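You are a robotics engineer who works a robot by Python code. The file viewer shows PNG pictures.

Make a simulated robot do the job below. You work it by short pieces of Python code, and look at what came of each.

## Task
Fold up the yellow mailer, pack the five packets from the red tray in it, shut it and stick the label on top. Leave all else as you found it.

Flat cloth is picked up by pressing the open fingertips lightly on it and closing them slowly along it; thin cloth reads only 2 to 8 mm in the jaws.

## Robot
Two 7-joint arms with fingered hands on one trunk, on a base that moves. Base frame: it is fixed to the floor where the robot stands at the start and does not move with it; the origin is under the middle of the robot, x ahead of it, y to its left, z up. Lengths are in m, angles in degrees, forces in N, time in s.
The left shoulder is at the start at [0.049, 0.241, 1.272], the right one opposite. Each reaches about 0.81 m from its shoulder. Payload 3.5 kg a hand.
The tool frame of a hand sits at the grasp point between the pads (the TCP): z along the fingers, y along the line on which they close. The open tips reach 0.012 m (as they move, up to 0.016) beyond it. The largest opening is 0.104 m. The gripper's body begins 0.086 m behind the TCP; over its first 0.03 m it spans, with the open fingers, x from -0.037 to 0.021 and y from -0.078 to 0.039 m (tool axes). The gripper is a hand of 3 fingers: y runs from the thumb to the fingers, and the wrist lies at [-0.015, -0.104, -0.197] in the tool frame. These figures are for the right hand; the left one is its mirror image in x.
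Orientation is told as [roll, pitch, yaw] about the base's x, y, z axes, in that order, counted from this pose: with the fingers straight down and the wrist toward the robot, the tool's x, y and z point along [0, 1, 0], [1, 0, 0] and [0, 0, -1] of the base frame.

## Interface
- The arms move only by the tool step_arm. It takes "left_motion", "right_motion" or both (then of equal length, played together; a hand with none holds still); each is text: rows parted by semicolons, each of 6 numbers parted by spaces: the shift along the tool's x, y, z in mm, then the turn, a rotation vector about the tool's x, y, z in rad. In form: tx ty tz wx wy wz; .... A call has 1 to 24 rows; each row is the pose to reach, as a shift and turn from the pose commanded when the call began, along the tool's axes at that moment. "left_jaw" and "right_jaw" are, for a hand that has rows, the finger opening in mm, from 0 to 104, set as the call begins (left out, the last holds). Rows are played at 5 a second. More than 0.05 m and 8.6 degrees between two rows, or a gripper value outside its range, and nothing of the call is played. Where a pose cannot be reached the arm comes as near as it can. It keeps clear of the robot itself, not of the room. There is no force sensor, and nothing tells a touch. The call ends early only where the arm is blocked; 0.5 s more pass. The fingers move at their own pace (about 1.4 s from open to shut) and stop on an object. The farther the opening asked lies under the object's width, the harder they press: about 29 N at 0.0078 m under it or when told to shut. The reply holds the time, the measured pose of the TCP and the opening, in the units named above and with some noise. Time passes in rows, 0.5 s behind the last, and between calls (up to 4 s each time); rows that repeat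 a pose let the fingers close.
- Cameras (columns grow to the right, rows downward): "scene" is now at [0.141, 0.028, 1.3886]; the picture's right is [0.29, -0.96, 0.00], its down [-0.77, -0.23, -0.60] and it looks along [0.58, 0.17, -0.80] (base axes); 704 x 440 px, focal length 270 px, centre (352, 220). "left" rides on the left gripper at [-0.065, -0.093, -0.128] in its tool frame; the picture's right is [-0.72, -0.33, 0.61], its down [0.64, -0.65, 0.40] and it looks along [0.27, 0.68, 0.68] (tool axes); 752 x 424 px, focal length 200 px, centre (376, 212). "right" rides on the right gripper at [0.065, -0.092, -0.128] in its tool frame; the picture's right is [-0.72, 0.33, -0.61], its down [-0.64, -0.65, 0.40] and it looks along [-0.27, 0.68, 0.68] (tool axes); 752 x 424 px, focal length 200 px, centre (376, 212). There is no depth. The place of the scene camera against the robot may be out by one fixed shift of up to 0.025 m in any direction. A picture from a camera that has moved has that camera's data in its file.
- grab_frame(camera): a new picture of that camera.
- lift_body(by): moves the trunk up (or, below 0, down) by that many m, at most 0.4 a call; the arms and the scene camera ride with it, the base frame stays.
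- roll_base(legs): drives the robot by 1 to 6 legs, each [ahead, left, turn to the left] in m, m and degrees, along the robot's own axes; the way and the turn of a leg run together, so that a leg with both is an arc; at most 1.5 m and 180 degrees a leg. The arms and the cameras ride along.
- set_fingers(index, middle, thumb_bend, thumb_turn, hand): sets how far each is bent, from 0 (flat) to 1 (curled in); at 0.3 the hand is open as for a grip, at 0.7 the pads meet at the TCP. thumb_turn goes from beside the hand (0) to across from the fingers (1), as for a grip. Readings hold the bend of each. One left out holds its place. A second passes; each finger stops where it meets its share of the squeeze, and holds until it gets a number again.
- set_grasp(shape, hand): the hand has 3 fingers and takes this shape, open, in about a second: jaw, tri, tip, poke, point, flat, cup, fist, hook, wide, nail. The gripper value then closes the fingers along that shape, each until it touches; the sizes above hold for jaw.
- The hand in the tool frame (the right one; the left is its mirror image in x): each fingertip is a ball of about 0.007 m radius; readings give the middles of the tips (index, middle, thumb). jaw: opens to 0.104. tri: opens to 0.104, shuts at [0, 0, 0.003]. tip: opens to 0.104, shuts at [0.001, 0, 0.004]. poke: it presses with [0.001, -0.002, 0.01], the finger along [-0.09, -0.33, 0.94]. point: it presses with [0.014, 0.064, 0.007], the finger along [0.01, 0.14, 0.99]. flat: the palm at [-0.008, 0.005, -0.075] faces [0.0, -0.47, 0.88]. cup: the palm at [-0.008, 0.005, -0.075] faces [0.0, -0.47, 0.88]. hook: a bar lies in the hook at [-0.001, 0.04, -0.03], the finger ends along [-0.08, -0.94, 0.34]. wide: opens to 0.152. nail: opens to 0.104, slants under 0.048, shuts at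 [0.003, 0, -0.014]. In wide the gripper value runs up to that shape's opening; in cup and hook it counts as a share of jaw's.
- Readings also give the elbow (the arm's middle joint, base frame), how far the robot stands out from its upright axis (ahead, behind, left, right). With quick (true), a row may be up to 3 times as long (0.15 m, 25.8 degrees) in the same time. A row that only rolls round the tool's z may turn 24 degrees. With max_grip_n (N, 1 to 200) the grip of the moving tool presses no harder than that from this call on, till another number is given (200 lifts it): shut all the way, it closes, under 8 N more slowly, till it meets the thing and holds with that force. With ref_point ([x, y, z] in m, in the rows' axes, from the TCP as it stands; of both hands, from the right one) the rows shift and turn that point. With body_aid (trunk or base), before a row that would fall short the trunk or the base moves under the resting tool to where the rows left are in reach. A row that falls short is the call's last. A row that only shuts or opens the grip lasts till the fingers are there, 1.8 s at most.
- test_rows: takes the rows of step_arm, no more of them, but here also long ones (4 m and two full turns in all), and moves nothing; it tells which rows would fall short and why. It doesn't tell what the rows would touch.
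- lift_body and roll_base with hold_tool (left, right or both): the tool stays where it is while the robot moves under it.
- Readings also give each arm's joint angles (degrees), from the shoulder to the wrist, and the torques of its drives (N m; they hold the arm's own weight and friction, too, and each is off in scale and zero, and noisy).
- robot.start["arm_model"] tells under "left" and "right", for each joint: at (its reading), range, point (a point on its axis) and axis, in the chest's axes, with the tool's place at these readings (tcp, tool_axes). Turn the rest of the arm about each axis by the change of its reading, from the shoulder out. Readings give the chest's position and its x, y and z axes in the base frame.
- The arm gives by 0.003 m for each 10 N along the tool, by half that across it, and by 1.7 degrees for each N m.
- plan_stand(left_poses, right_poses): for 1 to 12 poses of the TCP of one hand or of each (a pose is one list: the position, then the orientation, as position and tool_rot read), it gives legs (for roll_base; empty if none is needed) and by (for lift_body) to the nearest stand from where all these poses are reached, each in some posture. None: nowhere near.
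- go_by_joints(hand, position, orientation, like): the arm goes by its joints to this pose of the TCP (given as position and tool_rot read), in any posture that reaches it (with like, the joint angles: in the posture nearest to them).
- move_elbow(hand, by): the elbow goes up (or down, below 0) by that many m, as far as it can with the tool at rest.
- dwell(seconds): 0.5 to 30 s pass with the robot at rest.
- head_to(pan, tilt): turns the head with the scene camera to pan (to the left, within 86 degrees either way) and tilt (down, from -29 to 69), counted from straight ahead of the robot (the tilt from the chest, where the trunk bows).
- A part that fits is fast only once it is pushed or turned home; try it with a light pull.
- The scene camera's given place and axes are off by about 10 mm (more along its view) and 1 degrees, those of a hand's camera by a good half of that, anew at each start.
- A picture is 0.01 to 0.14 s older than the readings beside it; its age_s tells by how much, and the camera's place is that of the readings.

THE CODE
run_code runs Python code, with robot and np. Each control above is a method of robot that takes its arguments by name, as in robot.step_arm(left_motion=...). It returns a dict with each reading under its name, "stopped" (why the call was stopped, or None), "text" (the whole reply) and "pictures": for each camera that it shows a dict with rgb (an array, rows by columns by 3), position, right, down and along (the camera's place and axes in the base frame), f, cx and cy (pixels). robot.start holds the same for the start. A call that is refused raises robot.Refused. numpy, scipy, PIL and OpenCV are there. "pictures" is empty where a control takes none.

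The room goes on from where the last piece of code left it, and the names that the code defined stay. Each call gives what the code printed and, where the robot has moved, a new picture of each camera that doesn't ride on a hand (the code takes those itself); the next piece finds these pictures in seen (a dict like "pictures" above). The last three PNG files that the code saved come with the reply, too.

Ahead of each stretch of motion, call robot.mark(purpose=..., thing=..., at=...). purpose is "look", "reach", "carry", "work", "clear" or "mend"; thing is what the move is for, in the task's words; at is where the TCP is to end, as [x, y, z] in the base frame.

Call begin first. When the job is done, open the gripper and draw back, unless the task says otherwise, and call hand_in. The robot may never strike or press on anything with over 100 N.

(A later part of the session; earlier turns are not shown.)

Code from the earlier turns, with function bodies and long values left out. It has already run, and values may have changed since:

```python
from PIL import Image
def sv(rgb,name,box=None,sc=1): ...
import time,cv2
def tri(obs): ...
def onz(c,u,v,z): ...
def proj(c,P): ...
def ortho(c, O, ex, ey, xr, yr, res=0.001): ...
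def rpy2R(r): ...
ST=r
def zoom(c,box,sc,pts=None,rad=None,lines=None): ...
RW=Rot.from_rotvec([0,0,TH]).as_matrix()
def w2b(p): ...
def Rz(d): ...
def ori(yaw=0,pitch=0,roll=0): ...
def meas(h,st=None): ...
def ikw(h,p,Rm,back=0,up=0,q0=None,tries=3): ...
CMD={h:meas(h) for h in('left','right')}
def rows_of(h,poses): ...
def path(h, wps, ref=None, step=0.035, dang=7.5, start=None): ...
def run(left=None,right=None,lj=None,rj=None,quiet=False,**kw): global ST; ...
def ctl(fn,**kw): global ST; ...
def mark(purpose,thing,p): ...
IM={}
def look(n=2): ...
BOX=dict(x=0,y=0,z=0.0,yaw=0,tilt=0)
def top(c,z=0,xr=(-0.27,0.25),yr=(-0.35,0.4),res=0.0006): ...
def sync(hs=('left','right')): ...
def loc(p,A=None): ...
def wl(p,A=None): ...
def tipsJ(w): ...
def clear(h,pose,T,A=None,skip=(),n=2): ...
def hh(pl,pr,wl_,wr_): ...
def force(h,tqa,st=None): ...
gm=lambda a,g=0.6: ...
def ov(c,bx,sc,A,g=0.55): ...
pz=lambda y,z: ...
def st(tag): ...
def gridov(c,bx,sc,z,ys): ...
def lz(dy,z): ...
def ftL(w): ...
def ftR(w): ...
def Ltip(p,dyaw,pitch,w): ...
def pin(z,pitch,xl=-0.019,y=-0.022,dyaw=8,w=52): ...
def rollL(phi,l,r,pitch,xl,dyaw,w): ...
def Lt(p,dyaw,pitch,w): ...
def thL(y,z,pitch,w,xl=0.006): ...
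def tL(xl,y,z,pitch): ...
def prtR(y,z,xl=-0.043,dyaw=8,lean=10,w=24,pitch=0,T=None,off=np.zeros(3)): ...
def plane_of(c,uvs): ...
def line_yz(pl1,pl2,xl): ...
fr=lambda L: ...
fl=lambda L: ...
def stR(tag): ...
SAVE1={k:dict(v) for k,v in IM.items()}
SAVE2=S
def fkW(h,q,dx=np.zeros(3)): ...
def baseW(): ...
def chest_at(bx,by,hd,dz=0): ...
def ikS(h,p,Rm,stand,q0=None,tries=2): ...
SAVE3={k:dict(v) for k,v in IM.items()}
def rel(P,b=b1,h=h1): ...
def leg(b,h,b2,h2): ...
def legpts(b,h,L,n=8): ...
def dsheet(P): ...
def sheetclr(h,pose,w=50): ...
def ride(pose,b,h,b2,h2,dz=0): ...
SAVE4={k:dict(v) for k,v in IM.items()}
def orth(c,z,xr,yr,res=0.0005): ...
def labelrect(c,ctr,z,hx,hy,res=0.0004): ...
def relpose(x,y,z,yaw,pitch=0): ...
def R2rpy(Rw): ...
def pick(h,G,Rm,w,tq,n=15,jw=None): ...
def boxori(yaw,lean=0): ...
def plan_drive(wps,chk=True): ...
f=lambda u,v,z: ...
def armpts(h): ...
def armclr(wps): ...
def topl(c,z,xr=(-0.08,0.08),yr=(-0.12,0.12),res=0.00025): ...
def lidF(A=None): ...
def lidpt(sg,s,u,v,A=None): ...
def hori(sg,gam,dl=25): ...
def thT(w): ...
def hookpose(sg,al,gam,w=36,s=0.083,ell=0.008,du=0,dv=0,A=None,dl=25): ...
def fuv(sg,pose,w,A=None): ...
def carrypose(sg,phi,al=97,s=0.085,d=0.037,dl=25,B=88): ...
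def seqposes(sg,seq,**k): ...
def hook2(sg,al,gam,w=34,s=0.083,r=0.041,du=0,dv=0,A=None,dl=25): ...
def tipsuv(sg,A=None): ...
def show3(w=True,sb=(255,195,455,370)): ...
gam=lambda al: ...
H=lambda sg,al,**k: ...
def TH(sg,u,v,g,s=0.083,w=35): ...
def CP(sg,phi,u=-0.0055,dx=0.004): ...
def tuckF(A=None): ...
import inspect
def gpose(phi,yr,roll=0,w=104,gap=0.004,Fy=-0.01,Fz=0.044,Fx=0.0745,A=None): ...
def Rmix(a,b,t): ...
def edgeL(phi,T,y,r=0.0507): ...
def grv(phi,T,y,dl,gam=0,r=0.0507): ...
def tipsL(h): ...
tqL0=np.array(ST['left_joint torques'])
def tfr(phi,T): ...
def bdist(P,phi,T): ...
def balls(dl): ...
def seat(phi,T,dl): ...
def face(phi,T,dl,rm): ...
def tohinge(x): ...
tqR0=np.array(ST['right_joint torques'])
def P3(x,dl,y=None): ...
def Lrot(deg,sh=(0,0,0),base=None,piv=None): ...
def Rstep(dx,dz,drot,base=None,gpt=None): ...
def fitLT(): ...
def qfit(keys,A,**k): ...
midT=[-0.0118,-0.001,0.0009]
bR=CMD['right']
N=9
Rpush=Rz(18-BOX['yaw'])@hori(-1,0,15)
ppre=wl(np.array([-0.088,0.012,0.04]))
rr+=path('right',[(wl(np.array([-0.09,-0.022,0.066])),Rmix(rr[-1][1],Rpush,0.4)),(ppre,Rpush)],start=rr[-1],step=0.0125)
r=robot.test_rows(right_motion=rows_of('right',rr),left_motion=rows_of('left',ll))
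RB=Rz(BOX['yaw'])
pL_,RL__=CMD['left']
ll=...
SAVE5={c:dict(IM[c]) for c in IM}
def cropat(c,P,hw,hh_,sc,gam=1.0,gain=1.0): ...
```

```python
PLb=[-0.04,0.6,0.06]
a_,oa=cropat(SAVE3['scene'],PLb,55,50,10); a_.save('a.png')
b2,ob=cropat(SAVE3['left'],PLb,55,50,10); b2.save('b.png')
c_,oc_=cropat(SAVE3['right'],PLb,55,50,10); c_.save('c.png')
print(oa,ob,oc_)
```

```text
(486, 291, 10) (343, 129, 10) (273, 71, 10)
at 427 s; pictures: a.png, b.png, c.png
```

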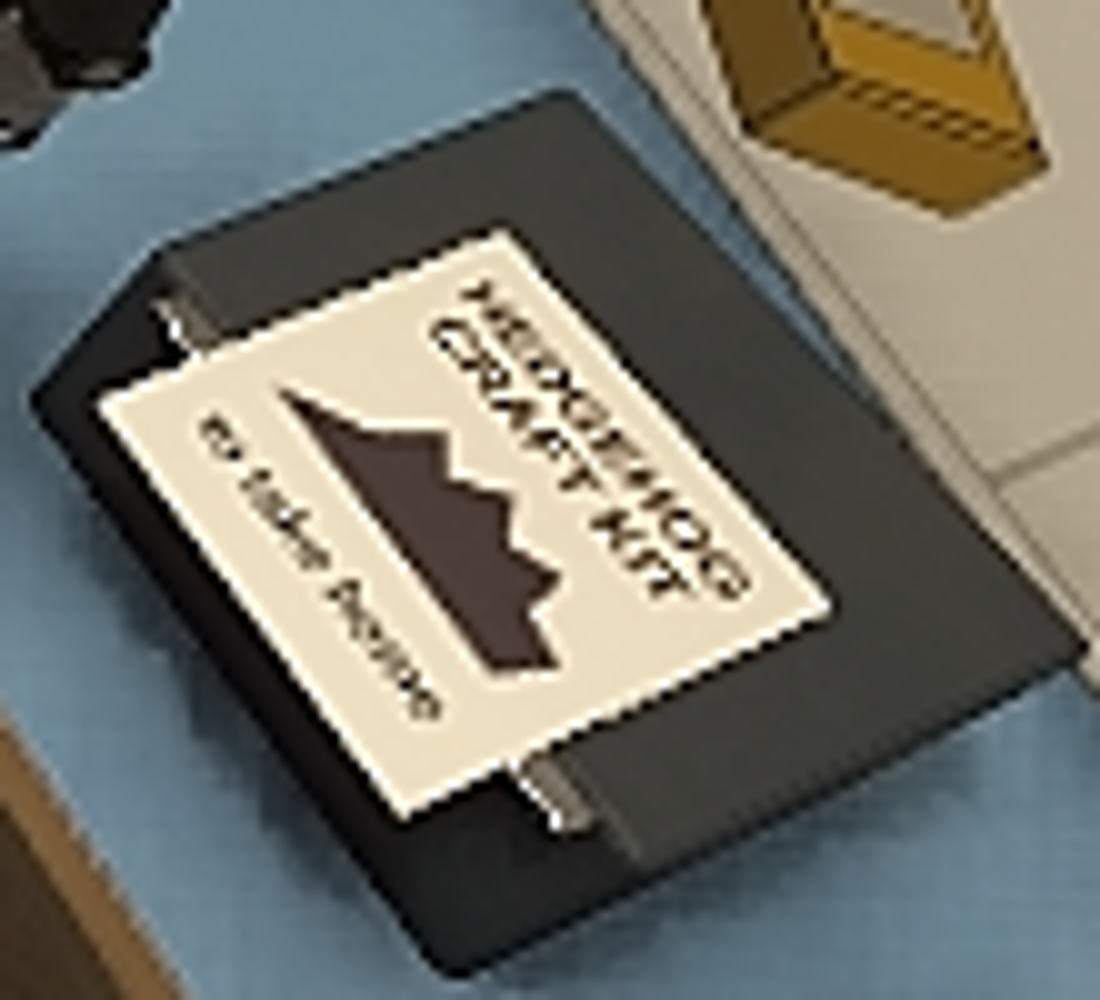

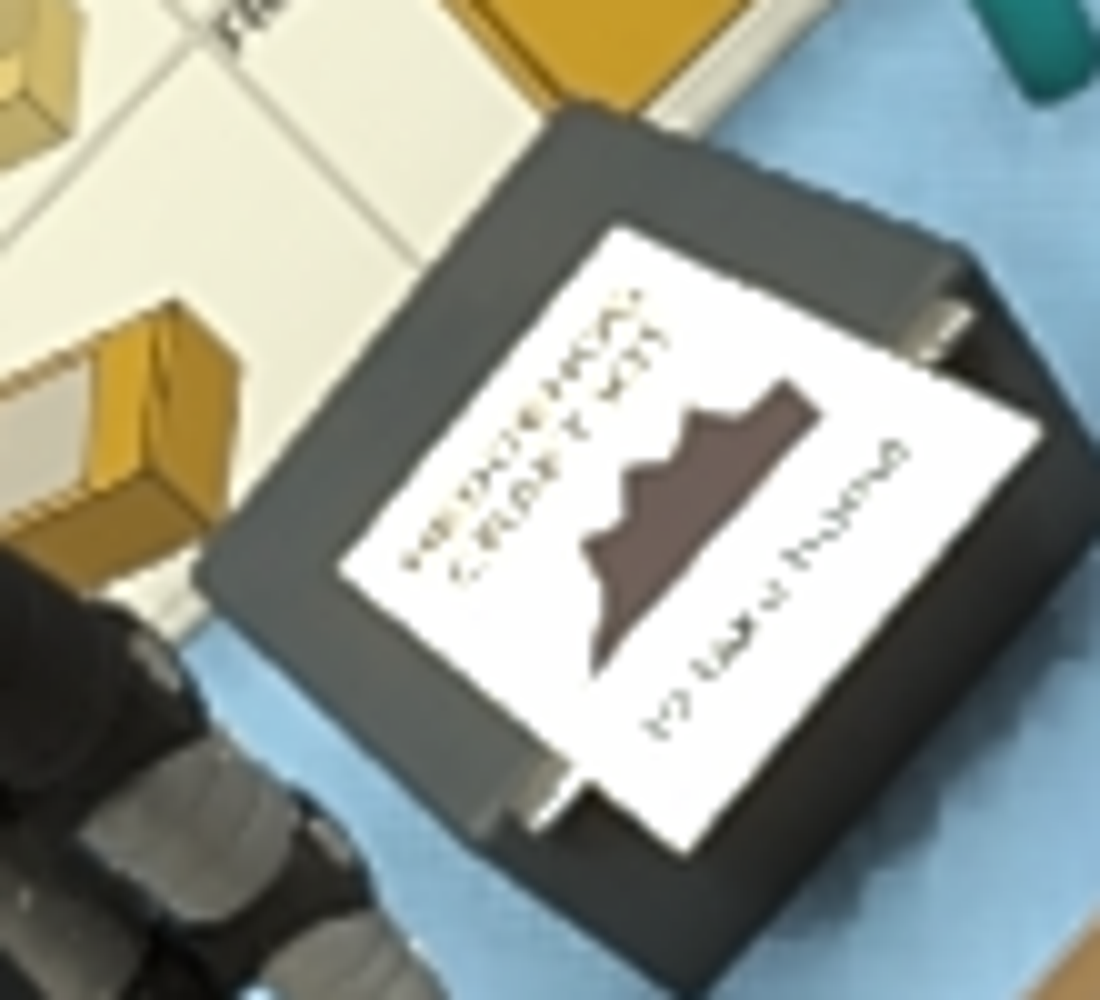

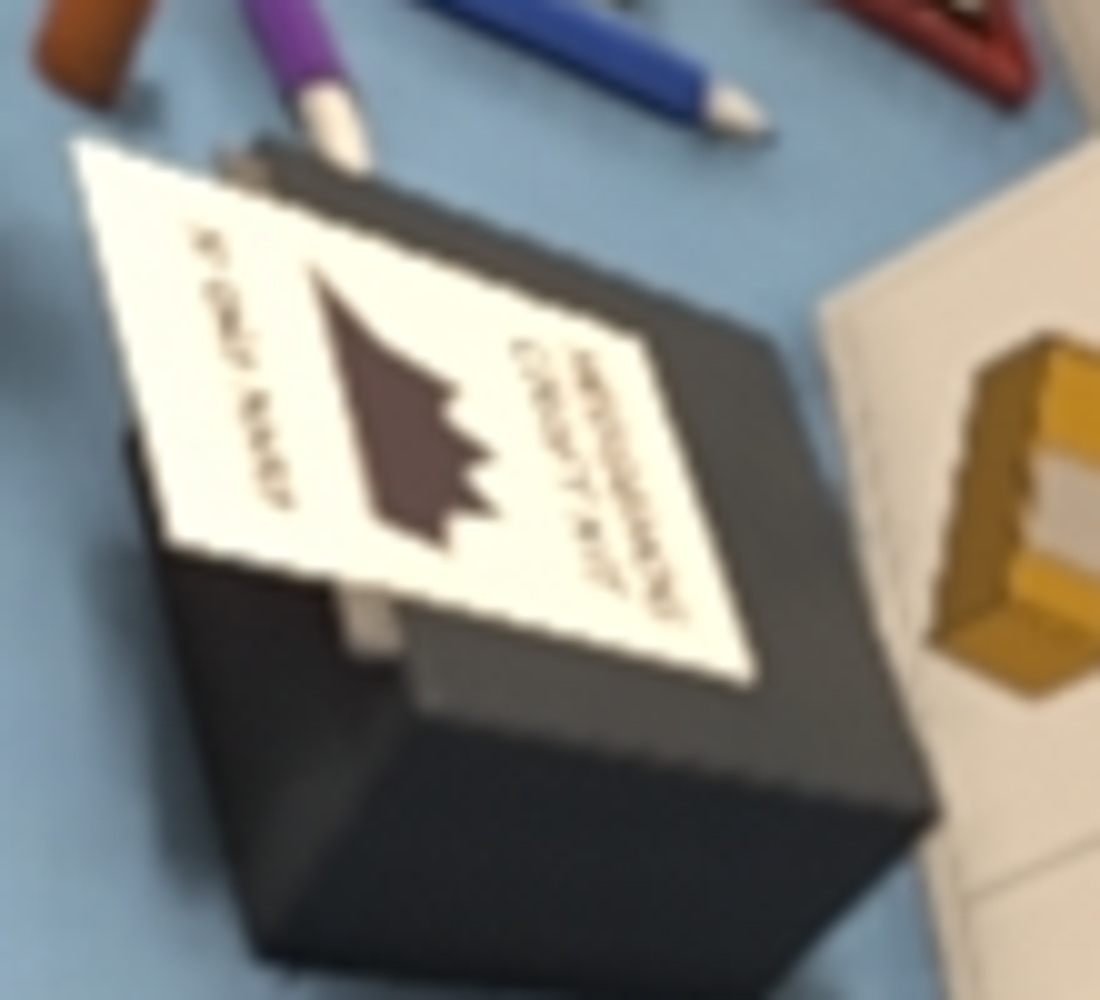

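```python
OB={'FL':[(97,402),(687,857),(70,140)],'FR':[(405,820),(1045,430),(167,543)],'BR':[(833,607),(617,220),(757,685)],'BL':[(502,227),(336,572),(640,337)],
'dBL':[(565,85),(190,578),(768,335)],'dBR':[(1092,648),(572,97),(942,812)],'dFR':[(645,868),(968,250),(420,715)],'dFL':[(160,255),(472,842),(258,140)],
'pL':[(153,305),(533,832),(215,155)],'pR':[(562,833),(978,315),(352,660)]}
def ray_(c,u,v):
    d=c['along']+c['right']*(u-c['cx'])/c['f']+c['down']*(v-c['cy'])/c['f']; return c['position'],d/np.linalg.norm(d)
def tri_(rs):
    A=np.zeros((3,3));b=np.zeros(3)
    for o,d in rs:
        M=np.eye(3)-np.outer(d,d);A+=M;b+=M@o
    X=np.linalg.solve(A,b); return X,[round(1e3*np.linalg.norm(np.cross(X-o,d)),1) for o,d in rs]
LB={}
for k,v in OB.items():
    rs=[ray_(SAVE3[c],o[0]+x/o[2]-0.5,o[1]+y/o[2]-0.5) for c,o,(x,y) in zip(['scene','left','right'],[oa,ob,oc_],v)]
    X,res=tri_(rs); LB[k]=X; print(k,np.round(X,4),res,np.round(tri_(rs[1:])[0],4))
for a,b in [('FL','FR'),('BL','BR'),('FL','BL'),('FR','BR')]:
    d=LB[b]-LB[a]; print(a,b,round(np.linalg.norm(d),4),round(np.degrees(np.arctan2(d[1],d[0])),1),round(np.degrees(np.arcsin(d[2]/np.linalg.norm(d))),1))
a_,o1=cropat(SAVE3['scene'],[0.1,0.5,0.08],70,70,7); a_.save('a.png')
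b2,o2=cropat(SAVE3['left'],[0.09,0.55,0.1],90,90,6); b2.save('b.png')
c_,o3=cropat(SAVE5['right'],[-0.05,0.6,0.05],25,25,20,0.7); c_.save('c.png')
```

```text
FL [-0.119   0.6388  0.0704] [np.float64(6.4), np.float64(5.3), np.float64(1.5)] [-0.1212  0.6337  0.0719]
FR [-0.1203  0.5612  0.0715] [np.float64(6.6), np.float64(4.7), np.float64(2.7)] [-0.122   0.5568  0.0722]
BR [-0.0186  0.5605  0.0733] [np.float64(7.4), np.float64(5.5), np.float64(2.8)] [-0.0211  0.5555  0.0749]
BL [-0.018   0.6389  0.0734] [np.float64(6.1), np.float64(5.2), np.float64(1.5)] [-0.0212  0.6338  0.0753]
dBL [0.0212 0.6586 0.0706] [np.float64(6.9), np.float64(5.9), np.float64(1.7)] [0.0164 0.6524 0.073 ]
dBR [0.0193 0.5408 0.0719] [np.float64(6.0), np.float64(4.4), np.float64(2.4)] [0.016  0.537  0.0731]
dFR [-0.0858  0.5409  0.07  ] [np.float64(6.8), np.float64(4.7), np.float64(3.1)] [-0.0878  0.5365  0.071 ]
dFL [-0.0843  0.6585  0.0691] [np.float64(6.4), np.float64(5.4), np.float64(1.8)] [-0.0869  0.6529  0.0712]
pL [-0.0931  0.6508  0.0691] [np.float64(6.3), np.float64(5.2), np.float64(2.0)] [-0.0955  0.6454  0.071 ]
pR [-0.0946  0.5496  0.0693] [np.float64(7.3), np.float64(5.2), np.float64(2.9)] [-0.0967  0.5447  0.0703]
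FL FR 0.0776 -90.9 0.8
BL BR 0.0784 -90.4 -0.1
FL BL 0.101 0.1 1.7
FR BR 0.1017 -0.4 1.0
at 427 s; pictures: a.png, b.png, c.png
```

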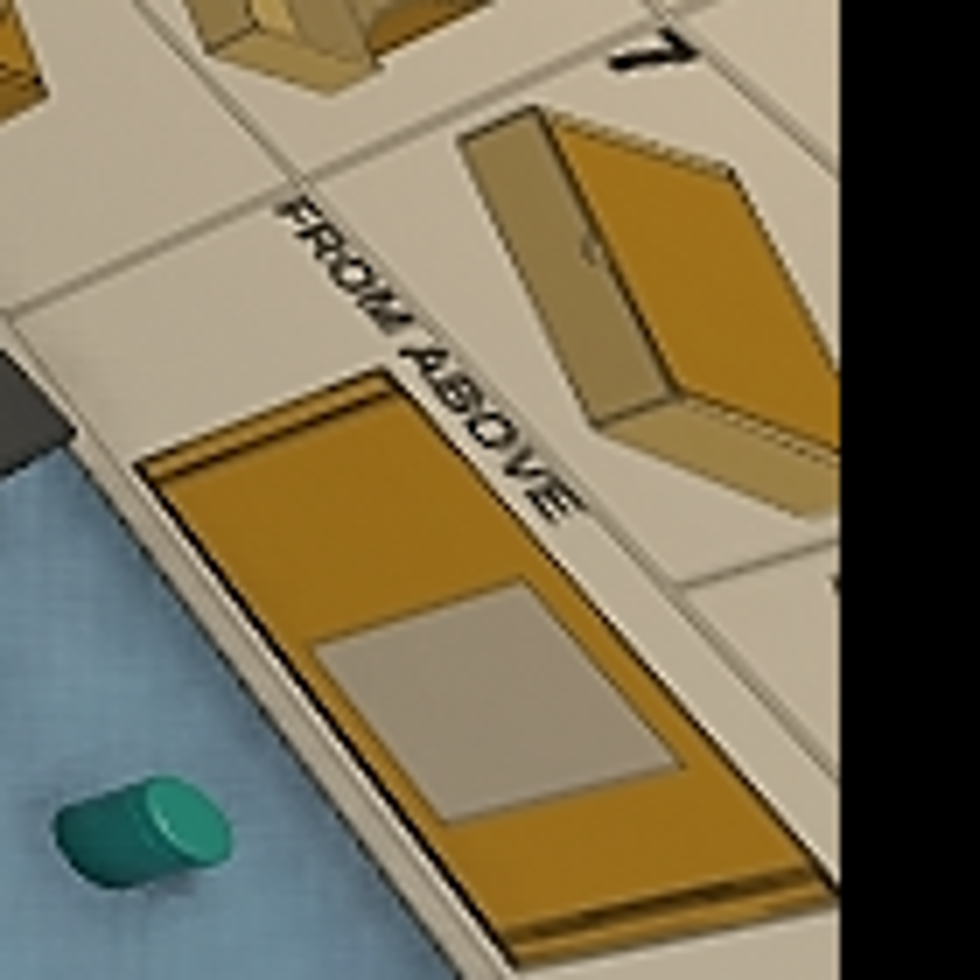

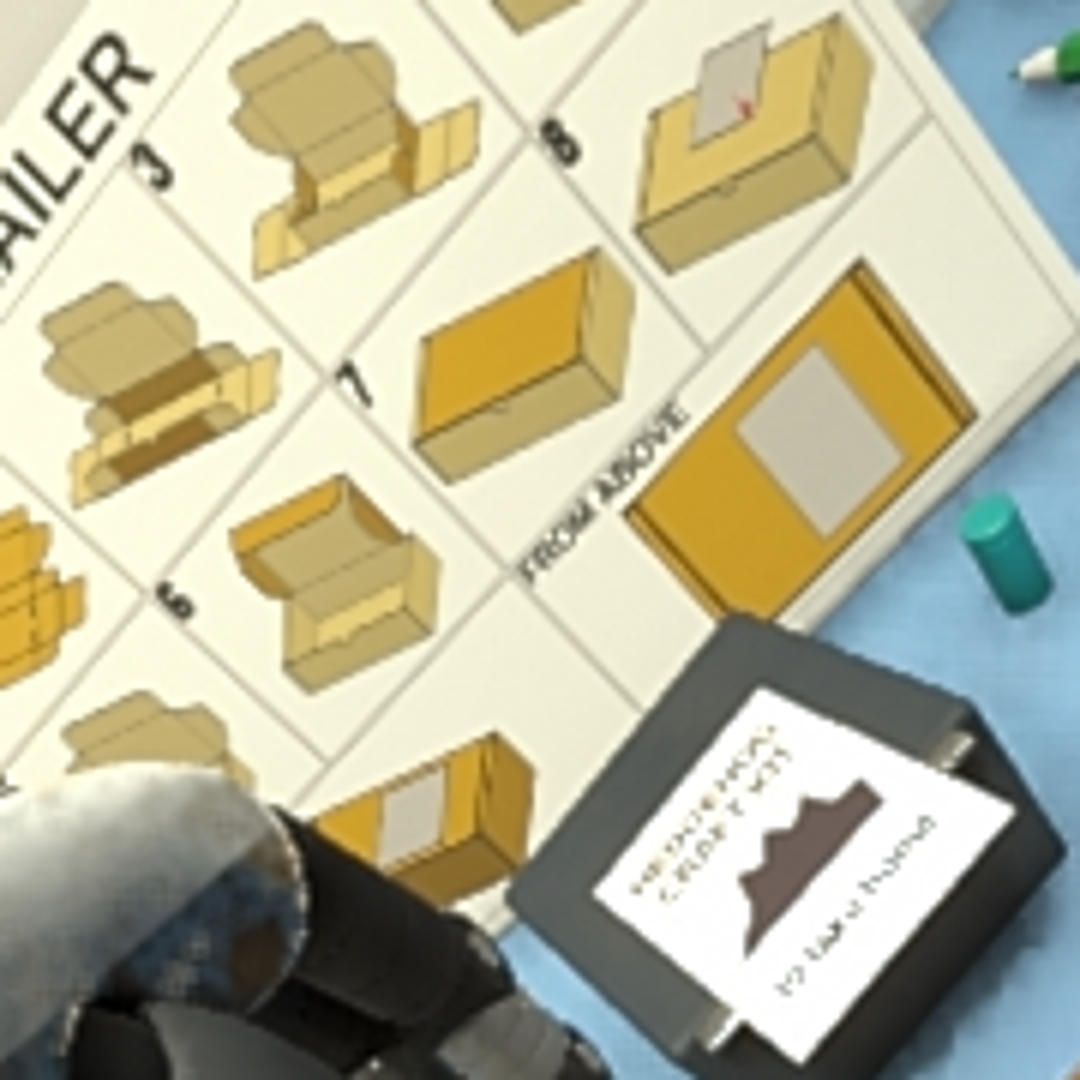

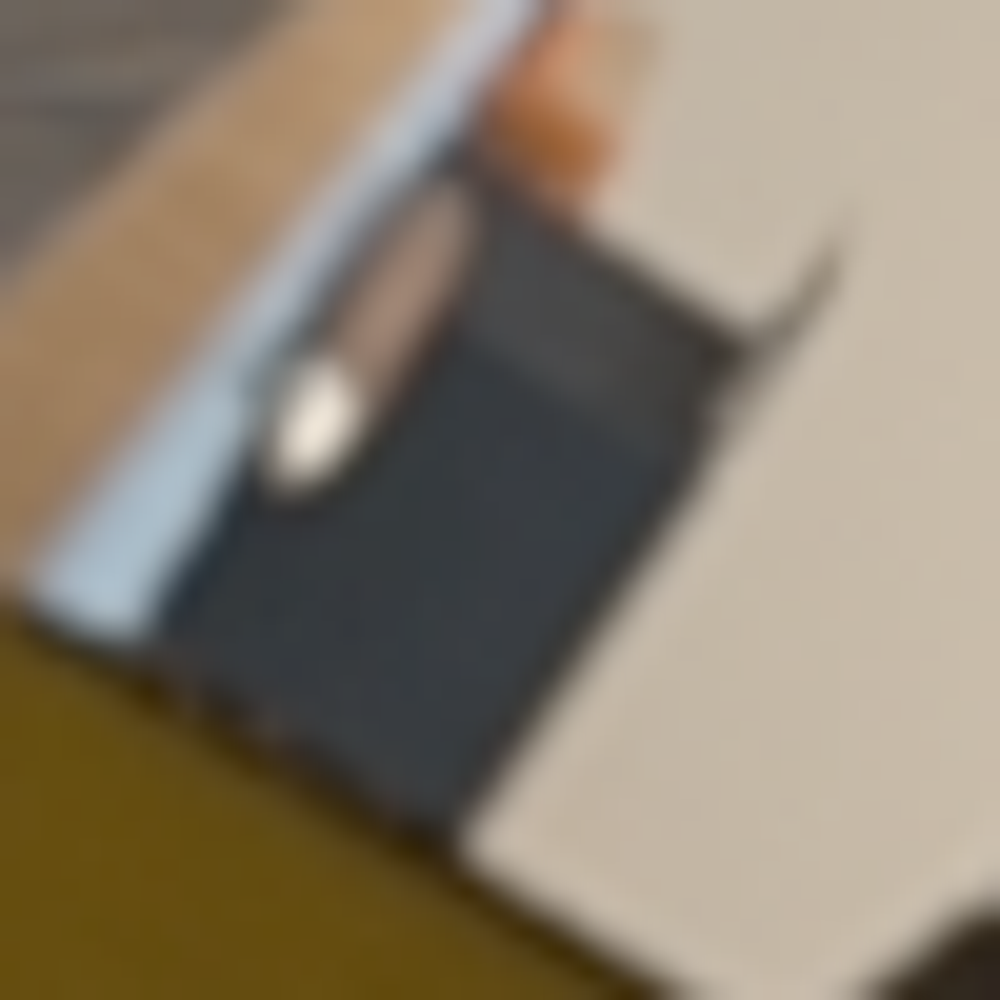

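```python
Hm=cv2.getPerspectiveTransform(np.float32([(385,368),(843,897),(520,968),(133,467)]),np.float32([(0.0653,0.1083),(0.0653,-0.1083),(-0.0653,-0.1083),(-0.0653,0.1083)]))
lc=cv2.perspectiveTransform(np.float32([[(522,575),(687,768),(447,827),(313,648)]]),Hm)[0]; print(np.round(lc,4),lc.mean(0))
def flip(yaw,dl,roll=0):
    d=np.radians(dl)
    return Rz(yaw)@np.c_[[0,-1,0],[-np.sin(d),0,-np.cos(d)],[np.cos(d),0,-np.sin(d)]]@Rz(roll)
qL=ST['left_joint angles']
for nm,p,Rm in [('pre',[-0.16,0.595,0.075],flip(0,0)),('pick',[-0.113,0.595,0.072],flip(0,0)),('pick10',[-0.113,0.595,0.072],flip(10,0)),('pick20',[-0.113,0.595,0.072],flip(20,0)),('peeled',[-0.10,0.595,0.12],flip(0,30)),('mid',[-0.1,0.3,0.15],flip(5,30)),('place15',[-0.05,-0.03,0.10],flip(15,30)),('place0',[-0.05,-0.03,0.10],flip(0,30))]:
    out=[]
    for q0_ in ([50,40,-100,90,-50,-50,-40],[50,40,-100,90,100,60,130],[30,40,-40,80,-60,-50,-60]):
        e,q=ikw('left',np.array(p),Rm,q0=q0_,tries=1); out.append((round(float(e),1),np.round(q).astype(int).tolist()))
    print(nm,out)
```

```text
[[ 0.0508  0.0207]
 [ 0.0508 -0.0573]
 [-0.0515 -0.056 ]
 [-0.0491  0.0188]] [ 0.0002 -0.0184]
pre [(0.0, [66, 69, -130, 50, -129, -41, 48]), (54.2, [38, 79, -83, 77, 90, 11, 170]), (0.0, [8, 62, -19, 50, -38, 38, -91])]
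pick [(0.0, [67, 61, -133, 41, -128, -41, 54]), (53.7, [44, 73, -84, 71, 90, 6, 170]), (0.0, [23, 57, -29, 41, -43, 40, -89])]
pick10 [(0.0, [71, 66, -131, 56, -114, -27, 39]), (28.2, [31, 71, -65, 69, 90, 2, 170]), (0.0, [15, 61, -29, 56, -46, 21, -74])]
pick20 [(0.0, [61, 70, -110, 66, -85, -15, 6]), (0.0, [21, 67, -47, 66, 122, -2, 135]), (0.0, [21, 67, -49, 66, -51, 2, -51])]
peeled [(0.0, [81, 68, -108, 53, -58, 45, -43]), (0.0, [75, 68, -96, 53, 116, -47, 139]), (0.0, [55, 67, -62, 53, -82, 55, -38])]
mid [(0.0, [76, 71, -96, 123, 52, -58, -127]), (90.1, [97, 70, -145, 121, 162, 32, 114]), (0.0, [37, 67, -51, 123, 50, -70, -137])]
place15 [(0.0, [58, 6, -89, 100, 31, -94, -88]), (0.0, [16, -13, -45, 100, 162, 100, 41]), (0.0, [25, -5, -55, 100, -5, -103, -126])]
place0 [(0.0, [65, 12, -96, 105, 36, -84, -96]), (0.0, [9, -15, -37, 105, 162, 96, 18]), (0.0, [35, 6, -65, 105, 12, -98, -126])]
at 427 s; pictures: none, as the robot has not moved
```

```python
RB=Rz(BOX['yaw'])
pR_,RR_=CMD['right']
c0=wl(np.array([-0.0653-0.013,0.022,0.029]))
dirp=Rz(14)@np.array([1,0,0])
Rp2=Rz(14-BOX['yaw'])@hori(-1,0,15)
c1_=c0+0.048*dirp
print(np.round(c0,3),np.round(c1_,3))
rr=path('right',[(c0,Rp2,0.01),(c1_,Rp2,0.008)])
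print(len(rr))
r=robot.test_rows(right_motion=rows_of('right',rr)); print(r['text'])
print('cam',np.round(c1_+Rp2@np.array([0.065,-0.092,-0.128]),3))
```

```text
[-0.144 -0.009  0.029] [-0.097  0.003  0.029]
8
every row is in reach
right fingertips at the last pose, as now bent (base frame): [[0.541, 0.052, 0.825], [0.544, 0.055, 0.844], [0.537, 0.055, 0.834]]
cam [-0.211 -0.12  -0.001]
at 427 s; pictures: scene
```

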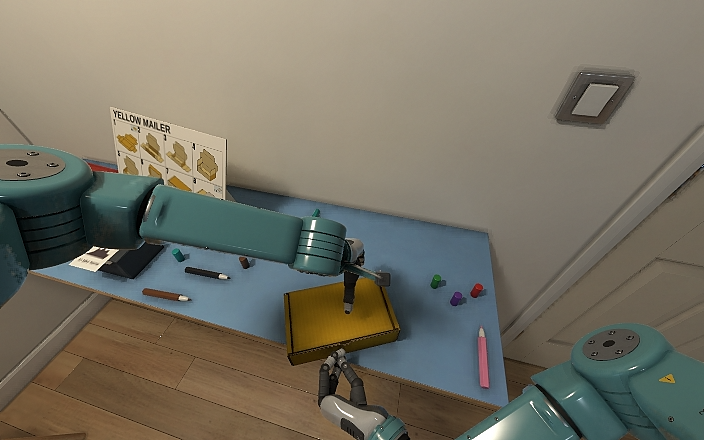

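```python
c0=wl(np.array([-0.0653-0.014,0.055,0.031]))
Rp2=Rz(29-BOX['yaw'])@hori(-1,0,25)
c1_=c0+0.05*dirp
cm=wl(np.array([-0.088,0.04,0.034]))
rr=path('right',[(cm,Rmix(RR_,Rp2,0.7),0.015),(c0,Rp2,0.01),(c1_,Rp2,0.0085)])
print(len(rr),'cam',np.round(c1_+Rp2@np.array([0.065,-0.092,-0.128]),3))
for ps_ in rr[:5]: print(np.round(loc(ps_[0]),3),clear('right',ps_,tipsJ(0),BOX,(),1))
r=robot.test_rows(right_motion=rows_of('right',rr)); print(r['text'])
if 'every row' in r['text']:
    mark('work','yellow mailer, back from the desk edge',c1_)
    run(right=rr)
    look(3)
    BOX.update(x=-0.027,y=0.015,yaw=14,lid=93.5)
    qfit(['x','y','yaw'],BOX,span=1.5); qfit(['x','y','yaw'],BOX)
    print({k:round(float(BOX[k]),4) for k in ['x','y','yaw','lid','T']})
    show3(True,(255,170,455,345))
```

```text
10 cam [-0.192 -0.118  0.026]
[-0.087  0.025  0.037] [(7.9, 'mid', 'F')]
[-0.088  0.04   0.034] [(8.4, 'mid', 'F')]
[-0.084  0.048  0.032] [(4.0, 'mid', 'F')]
[-0.079  0.055  0.031] [(-0.3, 'mid', 'F')]
[-0.071  0.053  0.031] [(-6.6, 'mid', 'F')]
every row is in reach
right fingertips at the last pose, as now bent (base frame): [[0.518, 0.076, 0.827], [0.522, 0.082, 0.845], [0.514, 0.079, 0.836]]
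t 429.6
right p [-0.1122  0.0309  0.0316] err mm [-1.1 -1.4  0.6] deg [ 0.2  0.1 -0.1] w 0.0001 bend [0.72, 0.72, 0.77, 1.0] 
   q [60.6, 18.0, -125.1, 99.5, 131.5, 48.1, -139.0] tq [9.63, -1.18, 3.7, 3.37, -0.57, 0.48, 0.12] 
   tips [[-0.1113, 0.031, 0.0246], [-0.1051, 0.0345, 0.0426], [-0.1143, 0.0344, 0.0334]]
{'x': -0.02, 'y': 0.02, 'yaw': 16.275, 'lid': 93.5, 'T': 90.0}
at 430 s; pictures: scene, a.png, b.png, c.png
```

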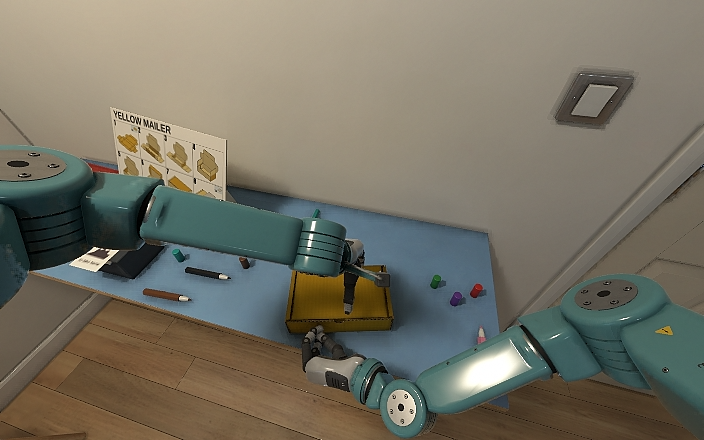

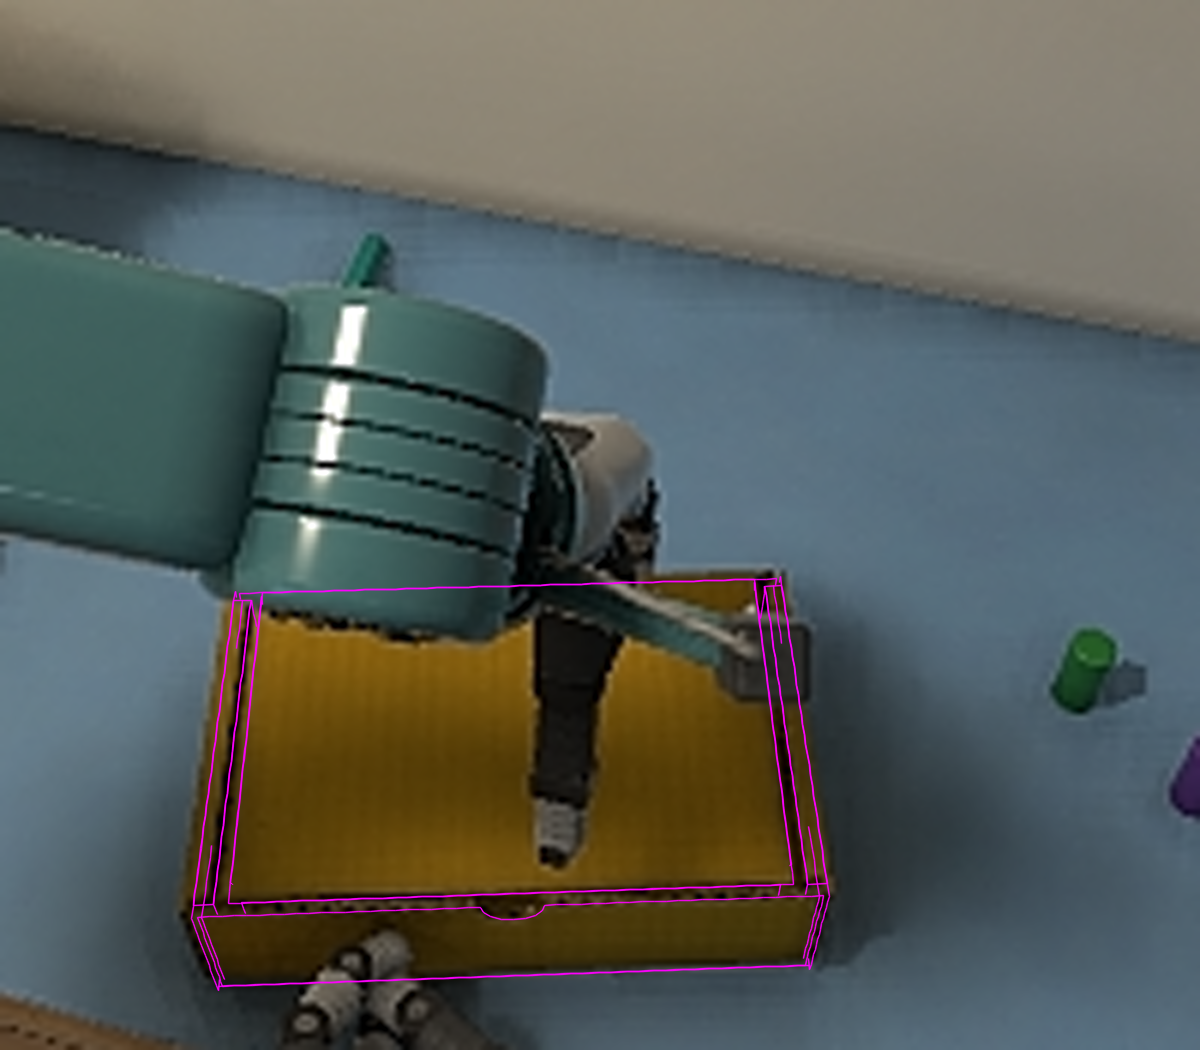

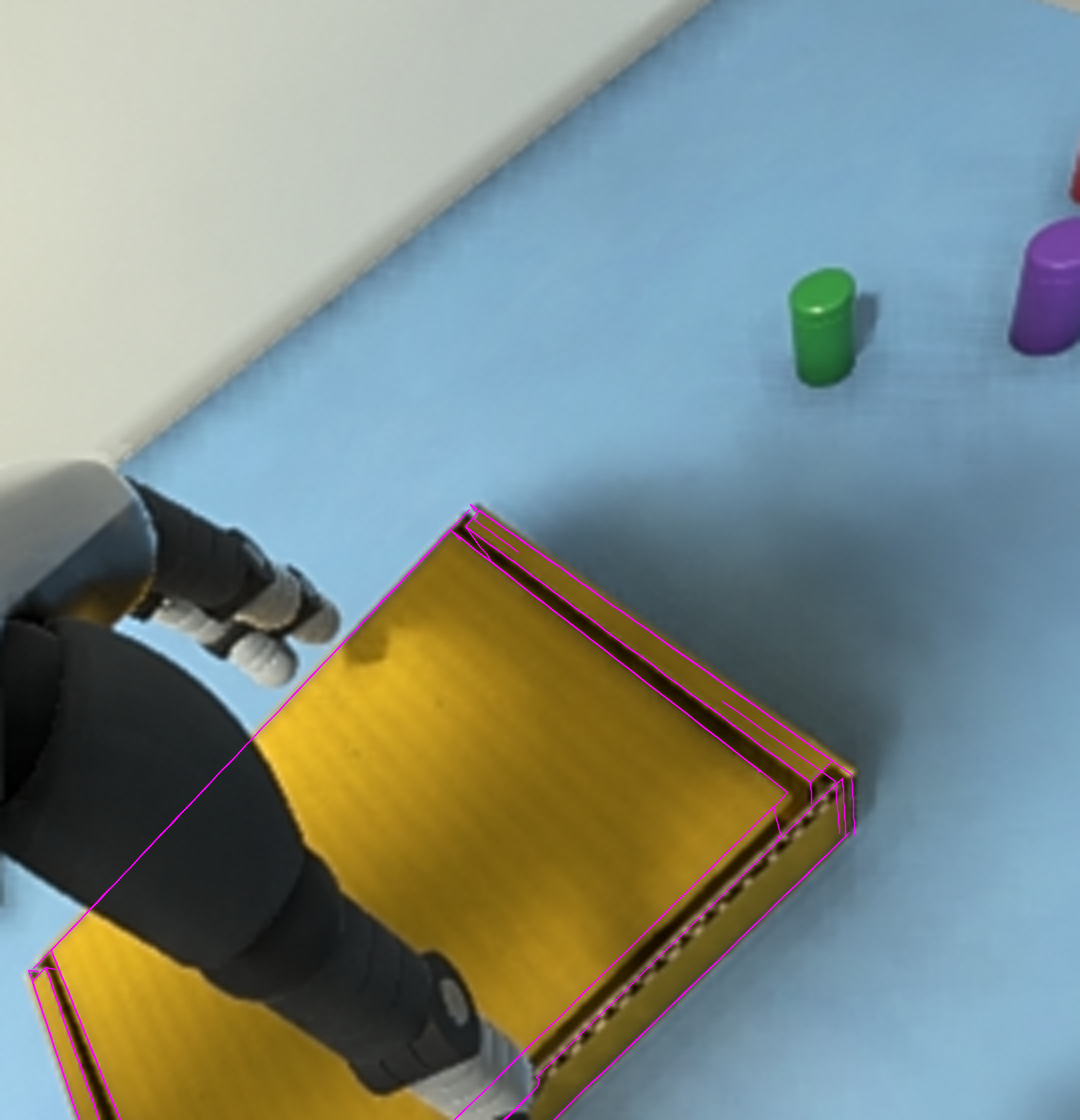

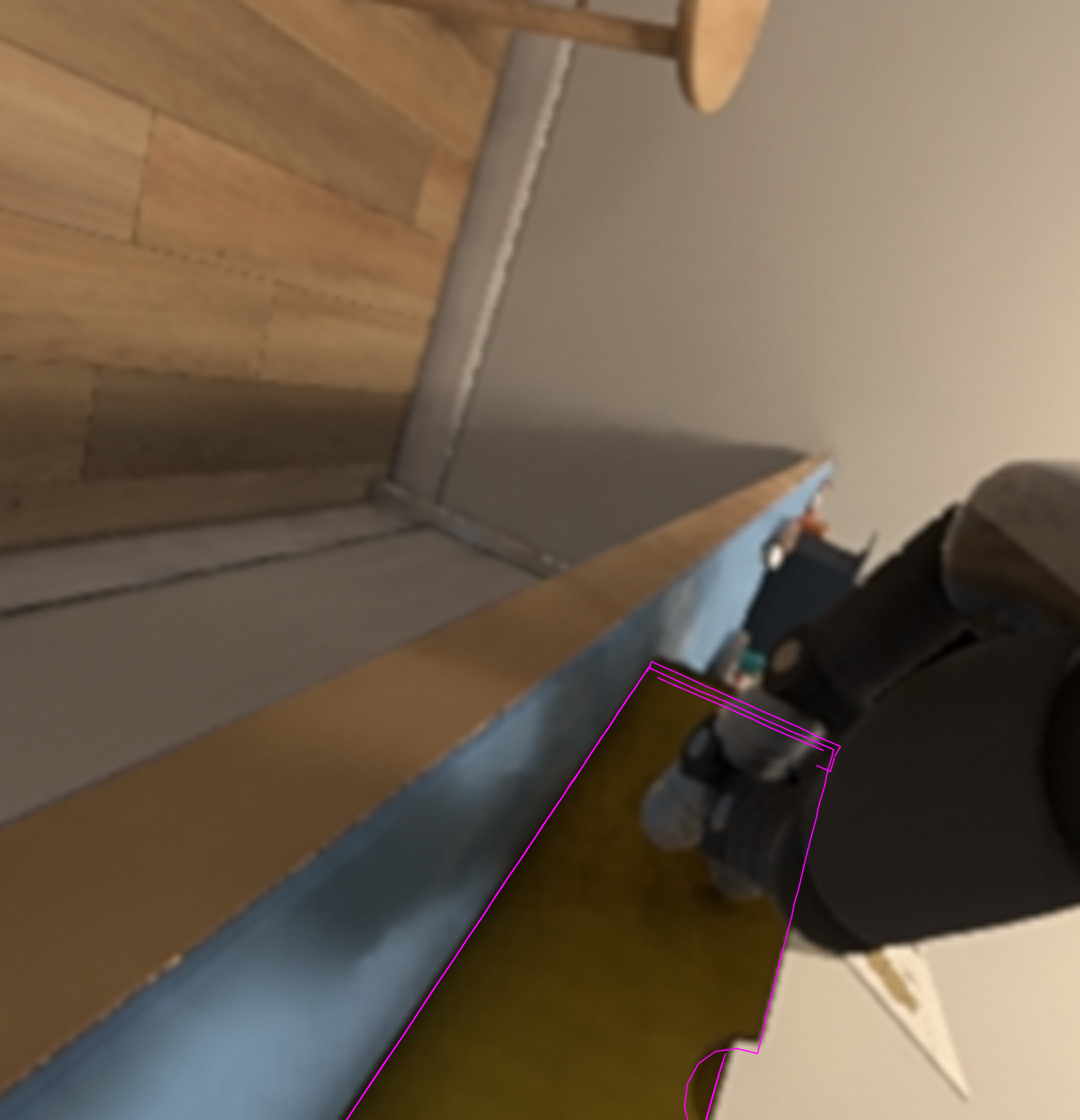

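```python
RB=Rz(BOX['yaw'])
print([np.round(np.array(x),3) if not isinstance(x,(list,tuple)) else [np.round(y_,3) for y_ in x] for x in fkW('left',ST['left_joint angles'])])
print(np.round(armpts('left'),3)[::3])
Ppl=wl(np.array([-0.03,-0.018,0.105]))
q=[55,62,-75,45,-70,30,-60]
seq=[(np.array([-0.16,0.595,0.074]),flip(0,0)),(np.array([-0.113,0.595,0.072]),flip(0,0)),(np.array([-0.11,0.595,0.095]),flip(0,15)),(np.array([-0.10,0.595,0.12]),flip(0,30))]
for t in np.linspace(0.15,1,7): seq.append((np.array([-0.12,0.595,0.15])*(1-t)+(Ppl+[0,0,0.045])*t,flip(16*t,30)))
seq.append((Ppl,flip(16,30)))
for p_,R_ in seq:
    e,q=ikw('left',p_,R_,q0=q,tries=1); print(np.round(p_,3),round(float(e),1),np.round(q))
```

```text
[array([-0.024, -0.014,  0.105]), array([[-0.085,  0.991, -0.102],
       [ 0.991,  0.073, -0.111],
       [-0.102, -0.111, -0.989]])]
[[-0.478  0.128  0.469]
 [-0.276  0.224  0.428]
 [-0.159  0.135  0.362]]
[-0.16   0.595  0.074] 0.0 [  20.   69.  -49.   50.   -8.   35. -105.]
[-0.113  0.595  0.072] 0.0 [ 32.  62. -55.  41. -17.  36. -99.]
[-0.11   0.595  0.095] 0.0 [ 49.  71. -74.  54. -46.  34. -63.]
[-0.1    0.595  0.12 ] 0.0 [ 66.  68. -83.  53. -71.  50. -39.]
[-0.109  0.505  0.15 ] 0.0 [ 68.  81. -83.  89. -92.  47.  -5.]
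[-0.098  0.42   0.15 ] 0.0 [  67.   79.  -84.  106. -110.   50.   23.]
[-0.087  0.335  0.15 ] 0.0 [  66.   72.  -83.  117. -124.   59.   46.]
[-0.076  0.25   0.15 ] 0.0 [  66.   60.  -83.  123. -133.   71.   63.]
[-0.065  0.165  0.15 ] 0.0 [  66.   44.  -84.  123. -138.   83.   77.]
[-0.055  0.079  0.15 ] 0.0 [  65.   27.  -86.  118. -140.   93.   87.]
[-0.044 -0.006  0.15 ] 0.0 [  65.   10.  -86.  106. -141.   98.   93.]
[-0.044 -0.006  0.105] 0.0 [  62.   10.  -90.  102. -146.   92.   93.]
at 430 s; pictures: none, as the robot has not moved
```

```python
def handpts(h,p,Rm,w):
    sx=1 if h=='right' else -1
    P=[[0,w/2e3+0.0075,0.011],[0,-w/2e3-0.0075,0.011],[0,0.074,-0.04],[0,-0.068,-0.05],[0.02*sx,0.04,-0.1],[-0.037*sx,0.04,-0.1],[0,-0.08,-0.1],[0.085*sx,-0.11,-0.128],[0.065*sx,-0.092,-0.11],[-0.015*sx,-0.104,-0.197]]
    return (Rm@np.array(P).T).T+p
def sweep(h,qa,qb,w=30,n=11):
    for t in np.linspace(0,1,n):
        q=np.array(qa)*(1-t)+np.array(qb)*t
        p,Rm=fkW(h,q); P=handpts(h,p,Rm,w)
        print(round(t,1),np.round(p,3),'zmin',np.round(P[np.argmin(P[:,2])],3),'xmax',np.round(P[np.argmax(P[:,0])],3),'sheet',round(min(dsheet(x) for x in P),3),'z',np.round(Rm[:,2],1))
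pLa=np.array([-0.06,0.09,0.165]); RLa=Rz(-15)@CMD['left'][1]
e,qa=ikw('left',pLa,RLa,q0=ST['left_joint angles'],tries=1); print(np.round(qa))
pLb=np.array([-0.19,0.585,0.14]); RLb=flip(0,8)
e,qb=ikw('left',pLb,RLb,q0=[45,70,-70,60,-40,35,-75],tries=1); print(e,np.round(qb))
sweep('left',qa,qb)
print()
pRa=np.array([-0.13,-0.13,0.15]); RRa=Rz(20-BOX['yaw'])@hori(-1,0,35)
e,qra=ikw('right',pRa,RRa,q0=ST['right_joint angles'],tries=1); print(e,np.round(qra))
for yw,ro in [(75,25),(90,25),(106,25)]:
    pRb=wl(np.array([0.04,-0.13,0.15])); RRb=ori(yw,-ro)
    for q0_ in ([50,30,-90,100,-30,-70,20],[20,35,-25,120,30,-85,20]):
        e,qrb=ikw('right',pRb,RRb,q0=q0_,tries=1); print(yw,ro,np.round(RRb[:,2],2),round(float(e),1),np.round(qrb))
```

```text
[  98.   40. -114.  116.   55.  -49.   68.]
0.0010612882936213988 [ 38.  90. -76.  75.  -7.  25. -93.]
0.0 [-0.06   0.09   0.165] zmin [-0.039  0.085  0.152] xmax [0.017 0.079 0.196] sheet 0.263 z [-0.1 -0.1 -1. ]
0.1 [-0.031  0.122  0.155] zmin [-0.052  0.13   0.144] xmax [0.037 0.097 0.197] sheet 0.238 z [ 0. -0. -1.]
0.2 [-0.008  0.169  0.144] zmin [-0.026  0.181  0.13 ] xmax [0.048 0.128 0.191] sheet 0.21 z [ 0.2  0.1 -1. ]
0.3 [0.005 0.226 0.132] zmin [-0.008  0.243  0.119] xmax [0.047 0.17  0.178] sheet 0.149 z [ 0.3  0.2 -0.9]
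0.4 [0.007 0.29  0.122] zmin [-0.002  0.311  0.112] xmax [0.035 0.219 0.158] sheet 0.101 z [ 0.5  0.4 -0.8]
0.5 [-0.003  0.355  0.115] zmin [0.015 0.342 0.106] xmax [0.015 0.342 0.106] sheet 0.073 z [ 0.6  0.5 -0.6]
0.6 [-0.025  0.418  0.113] zmin [-0.008  0.405  0.101] xmax [-0.008  0.405  0.101] sheet 0.098 z [ 0.7  0.5 -0.4]
0.7 [-0.056  0.474  0.116] zmin [-0.069  0.398  0.083] xmax [-0.041  0.462  0.1  ] sheet 0.137 z [ 0.8  0.5 -0.3]
0.8 [-0.095  0.521  0.122] zmin [-0.122  0.462  0.067] xmax [-0.082  0.512  0.102] sheet 0.183 z [ 0.9  0.4 -0.1]
0.9 [-0.14   0.557  0.13 ] zmin [-0.18   0.526  0.063] xmax [-0.129  0.567  0.151] sheet 0.235 z [ 1.   0.2 -0.1]
1.0 [-0.19   0.585  0.14 ] zmin [-0.24   0.585  0.072] xmax [-0.176  0.585  0.161] sheet 0.291 z [ 1.  -0.  -0.1]

8.190052042447386 [  66.   56. -121.  142.  146.   47. -159.]
75 25 [ 0.11  0.41 -0.91] 0.0 [ 39.  42. -47.  97.  85. -38. -37.]
75 25 [ 0.11  0.41 -0.91] 0.0 [ 27.  26. -22.  97.  72. -58. -43.]
90 25 [ 0.    0.42 -0.91] 0.0 [ 55.  42. -64.  84. 117. -44. -67.]
90 25 [ 0.    0.42 -0.91] 0.0 [ 35.  24. -23.  84.  85. -70. -61.]
106 25 [-0.12  0.41 -0.91] 0.0 [ 67.  36. -77.  67. 136. -59. -88.]
106 25 [-0.12  0.41 -0.91] 0.0 [ 46.  22. -28.  67.  94. -82. -77.]
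at 430 s; pictures: none, as the robot has not moved
```

```python
pR_,RR_=CMD['right']
pRa=np.array([-0.135,-0.03,0.115]); RRa=Rz(35-BOX['yaw'])@hori(-1,0,30)
e,qra=ikw('right',pRa,RRa,q0=ST['right_joint angles'],tries=1); print(e,np.round(qra))
pRb=wl(np.array([0.035,-0.125,0.15])); RRb=ori(95,-20)
e,qrb=ikw('right',pRb,RRb,q0=[50,35,-55,85,105,-55,-70],tries=1); print(e,np.round(qrb))
sweep('right',qra,qrb,0)
pLa=np.array([-0.035,0.09,0.16]); RLa=Rz(-12)@CMD['left'][1]
e,qa=ikw('left',pLa,RLa,q0=ST['left_joint angles'],tries=1); print(np.round(qa))
rr=path('right',[(pR_-0.018*RR_[:,2],RR_),(np.array([-0.138,0.005,0.07]),Rmix(RR_,RRa,0.5)),(pRa,RRa)],step=0.03)
ll=path('left',[(pLa,RLa)],step=0.12/len(rr)+1e-4)
print(len(rr),len(ll))
while len(ll)<len(rr): ll.append(ll[-1])
while len(rr)<len(ll): rr.append(rr[-1])
print([hh(a,b,104,0) for a,b in zip(ll,rr)])
r=robot.test_rows(right_motion=rows_of('right',rr),left_motion=rows_of('left',ll)); print(r['text'])
```

```text
0.0002650998410644265 [  77.   32. -132.  127.  141.   46. -146.]
7.03556868854146e-05 [ 52.  37. -55.  82. 105. -55. -62.]
0.0 [-0.135 -0.03   0.115] zmin [-0.198 -0.208  0.105] xmax [-0.123 -0.031  0.11 ] sheet 0.43 z [ 0.7  0.5 -0.5]
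0.1 [-0.129  0.003  0.129] zmin [-0.186 -0.176  0.108] xmax [-0.118  0.003  0.122] sheet 0.401 z [ 0.6  0.6 -0.5]
0.2 [-0.119  0.027  0.143] zmin [-0.172 -0.152  0.115] xmax [-0.106 -0.055  0.153] sheet 0.378 z [ 0.6  0.6 -0.5]
0.3 [-0.105  0.043  0.155] zmin [-0.155 -0.137  0.126] xmax [-0.088 -0.039  0.16 ] sheet 0.359 z [ 0.5  0.7 -0.6]
0.4 [-0.087  0.05   0.164] zmin [-0.135 -0.131  0.138] xmax [-0.068 -0.032  0.167] sheet 0.346 z [ 0.4  0.7 -0.6]
0.5 [-0.065  0.048  0.17 ] zmin [-0.114 -0.133  0.151] xmax [-0.045 -0.034  0.172] sheet 0.337 z [ 0.4  0.7 -0.6]
0.6 [-0.04   0.037  0.171] zmin [-0.033  0.039  0.16 ] xmax [-0.021 -0.045  0.176] sheet 0.336 z [ 0.3  0.6 -0.7]
0.7 [-0.014  0.017  0.169] zmin [-0.009  0.018  0.157] xmax [ 0.003 -0.065  0.177] sheet 0.344 z [ 0.2  0.6 -0.8]
0.8 [ 0.01  -0.011  0.164] zmin [ 0.015 -0.012  0.152] xmax [ 0.026 -0.195  0.289] sheet 0.353 z [ 0.2  0.5 -0.8]
0.9 [ 0.032 -0.047  0.158] zmin [ 0.035 -0.049  0.145] xmax [ 0.054 -0.222  0.295] sheet 0.365 z [ 0.1  0.4 -0.9]
1.0 [ 0.049 -0.09   0.15 ] zmin [ 0.049 -0.093  0.137] xmax [ 0.085 -0.084  0.258] sheet 0.39 z [-0.   0.3 -0.9]
[  96.   36. -113.  110.   56.  -49.   69.]
5 5
[(69.2, 'thumb', 'thumb'), (64.6, 'thumb', 'mid'), (70.5, 'thumb', 'mid'), (85.9, 'thumb', 'mid'), (114.0, 'thumb', 'mid')]
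every row is in reach
left fingertips at the last pose, as now bent (base frame): [[0.631, 0.156, 0.954], [0.628, 0.172, 0.951], [0.514, 0.143, 0.968]]
right fingertips at the last pose, as now bent (base frame): [[0.514, 0.009, 0.911], [0.518, 0.016, 0.928], [0.51, 0.012, 0.92]]
at 430 s; pictures: scene
```

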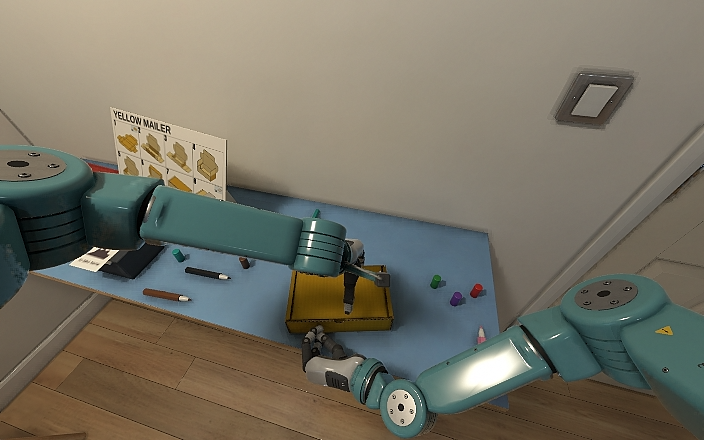

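```python
rp=R2rpy(RLb); print(rp, np.abs(rpy2R(rp)-RW@RLb).max(), np.abs(rpy2R(rp)-RLb).max())
rp2_=R2rpy(meas('left')[1]); print(rp2_, ST['left_tool_rot'])
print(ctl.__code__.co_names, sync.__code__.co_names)
```

```text
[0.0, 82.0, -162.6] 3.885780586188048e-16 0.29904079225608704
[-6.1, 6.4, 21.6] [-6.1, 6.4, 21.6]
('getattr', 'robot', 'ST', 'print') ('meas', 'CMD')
at 430 s; pictures: none, as the robot has not moved
```

```python
mark('clear','yellow mailer',pRa)
run(left=ll,right=rr,lj=34,rj=8)
mark('reach','label',[-0.113,0.595,0.072])
r=ctl('go_by_joints',hand='left',position=[float(x) for x in w2b(pLb)],orientation=[float(x) for x in rp],like=[float(x) for x in qb])
sync(('left',))
print(ST['left_joint angles'],np.round(meas('left')[0],4),ST['stopped'])
look(4)
sv(IM['left']['rgb'],'a.png',None,2)
```

```text
t 431.0
left p [-0.0338  0.0898  0.1608] err mm [ 1.2 -0.2  0.8] deg [-0.2 -0.2  0.2] w 0.0375 bend [0.58, 0.56, 0.55, 1.0] 
   q [96.2, 36.5, -112.5, 109.8, 55.9, -48.7, 69.0] tq [9.13, 0.5, 7.26, 0.44, -0.39, 0.18, 0.1] 
   tips [[-0.0123, 0.0809, 0.1554], [-0.0079, 0.0967, 0.1533], [-0.0603, 0.0921, 0.161]]
right p [-0.1343 -0.0295  0.1177] err mm [0.7 0.5 2.7] deg [ 0.3  0.3 -0.3] w 0.0083 bend [0.67, 0.66, 0.67, 1.0] 
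   q [76.0, 33.1, -129.9, 127.0, 141.3, 45.0, -147.1] tq [9.09, -0.37, 3.6, 3.8, -0.63, 0.35, 0.09] 
   tips [[-0.1404, -0.0206, 0.1112], [-0.1337, -0.0145, 0.1253], [-0.1258, -0.038, 0.1165]]
[40.9, 90.1, -79.2, 75.3, -6.3, 25.0, -94.2] [-0.19    0.5847  0.1396] None
at 434 s; pictures: scene, a.png
```

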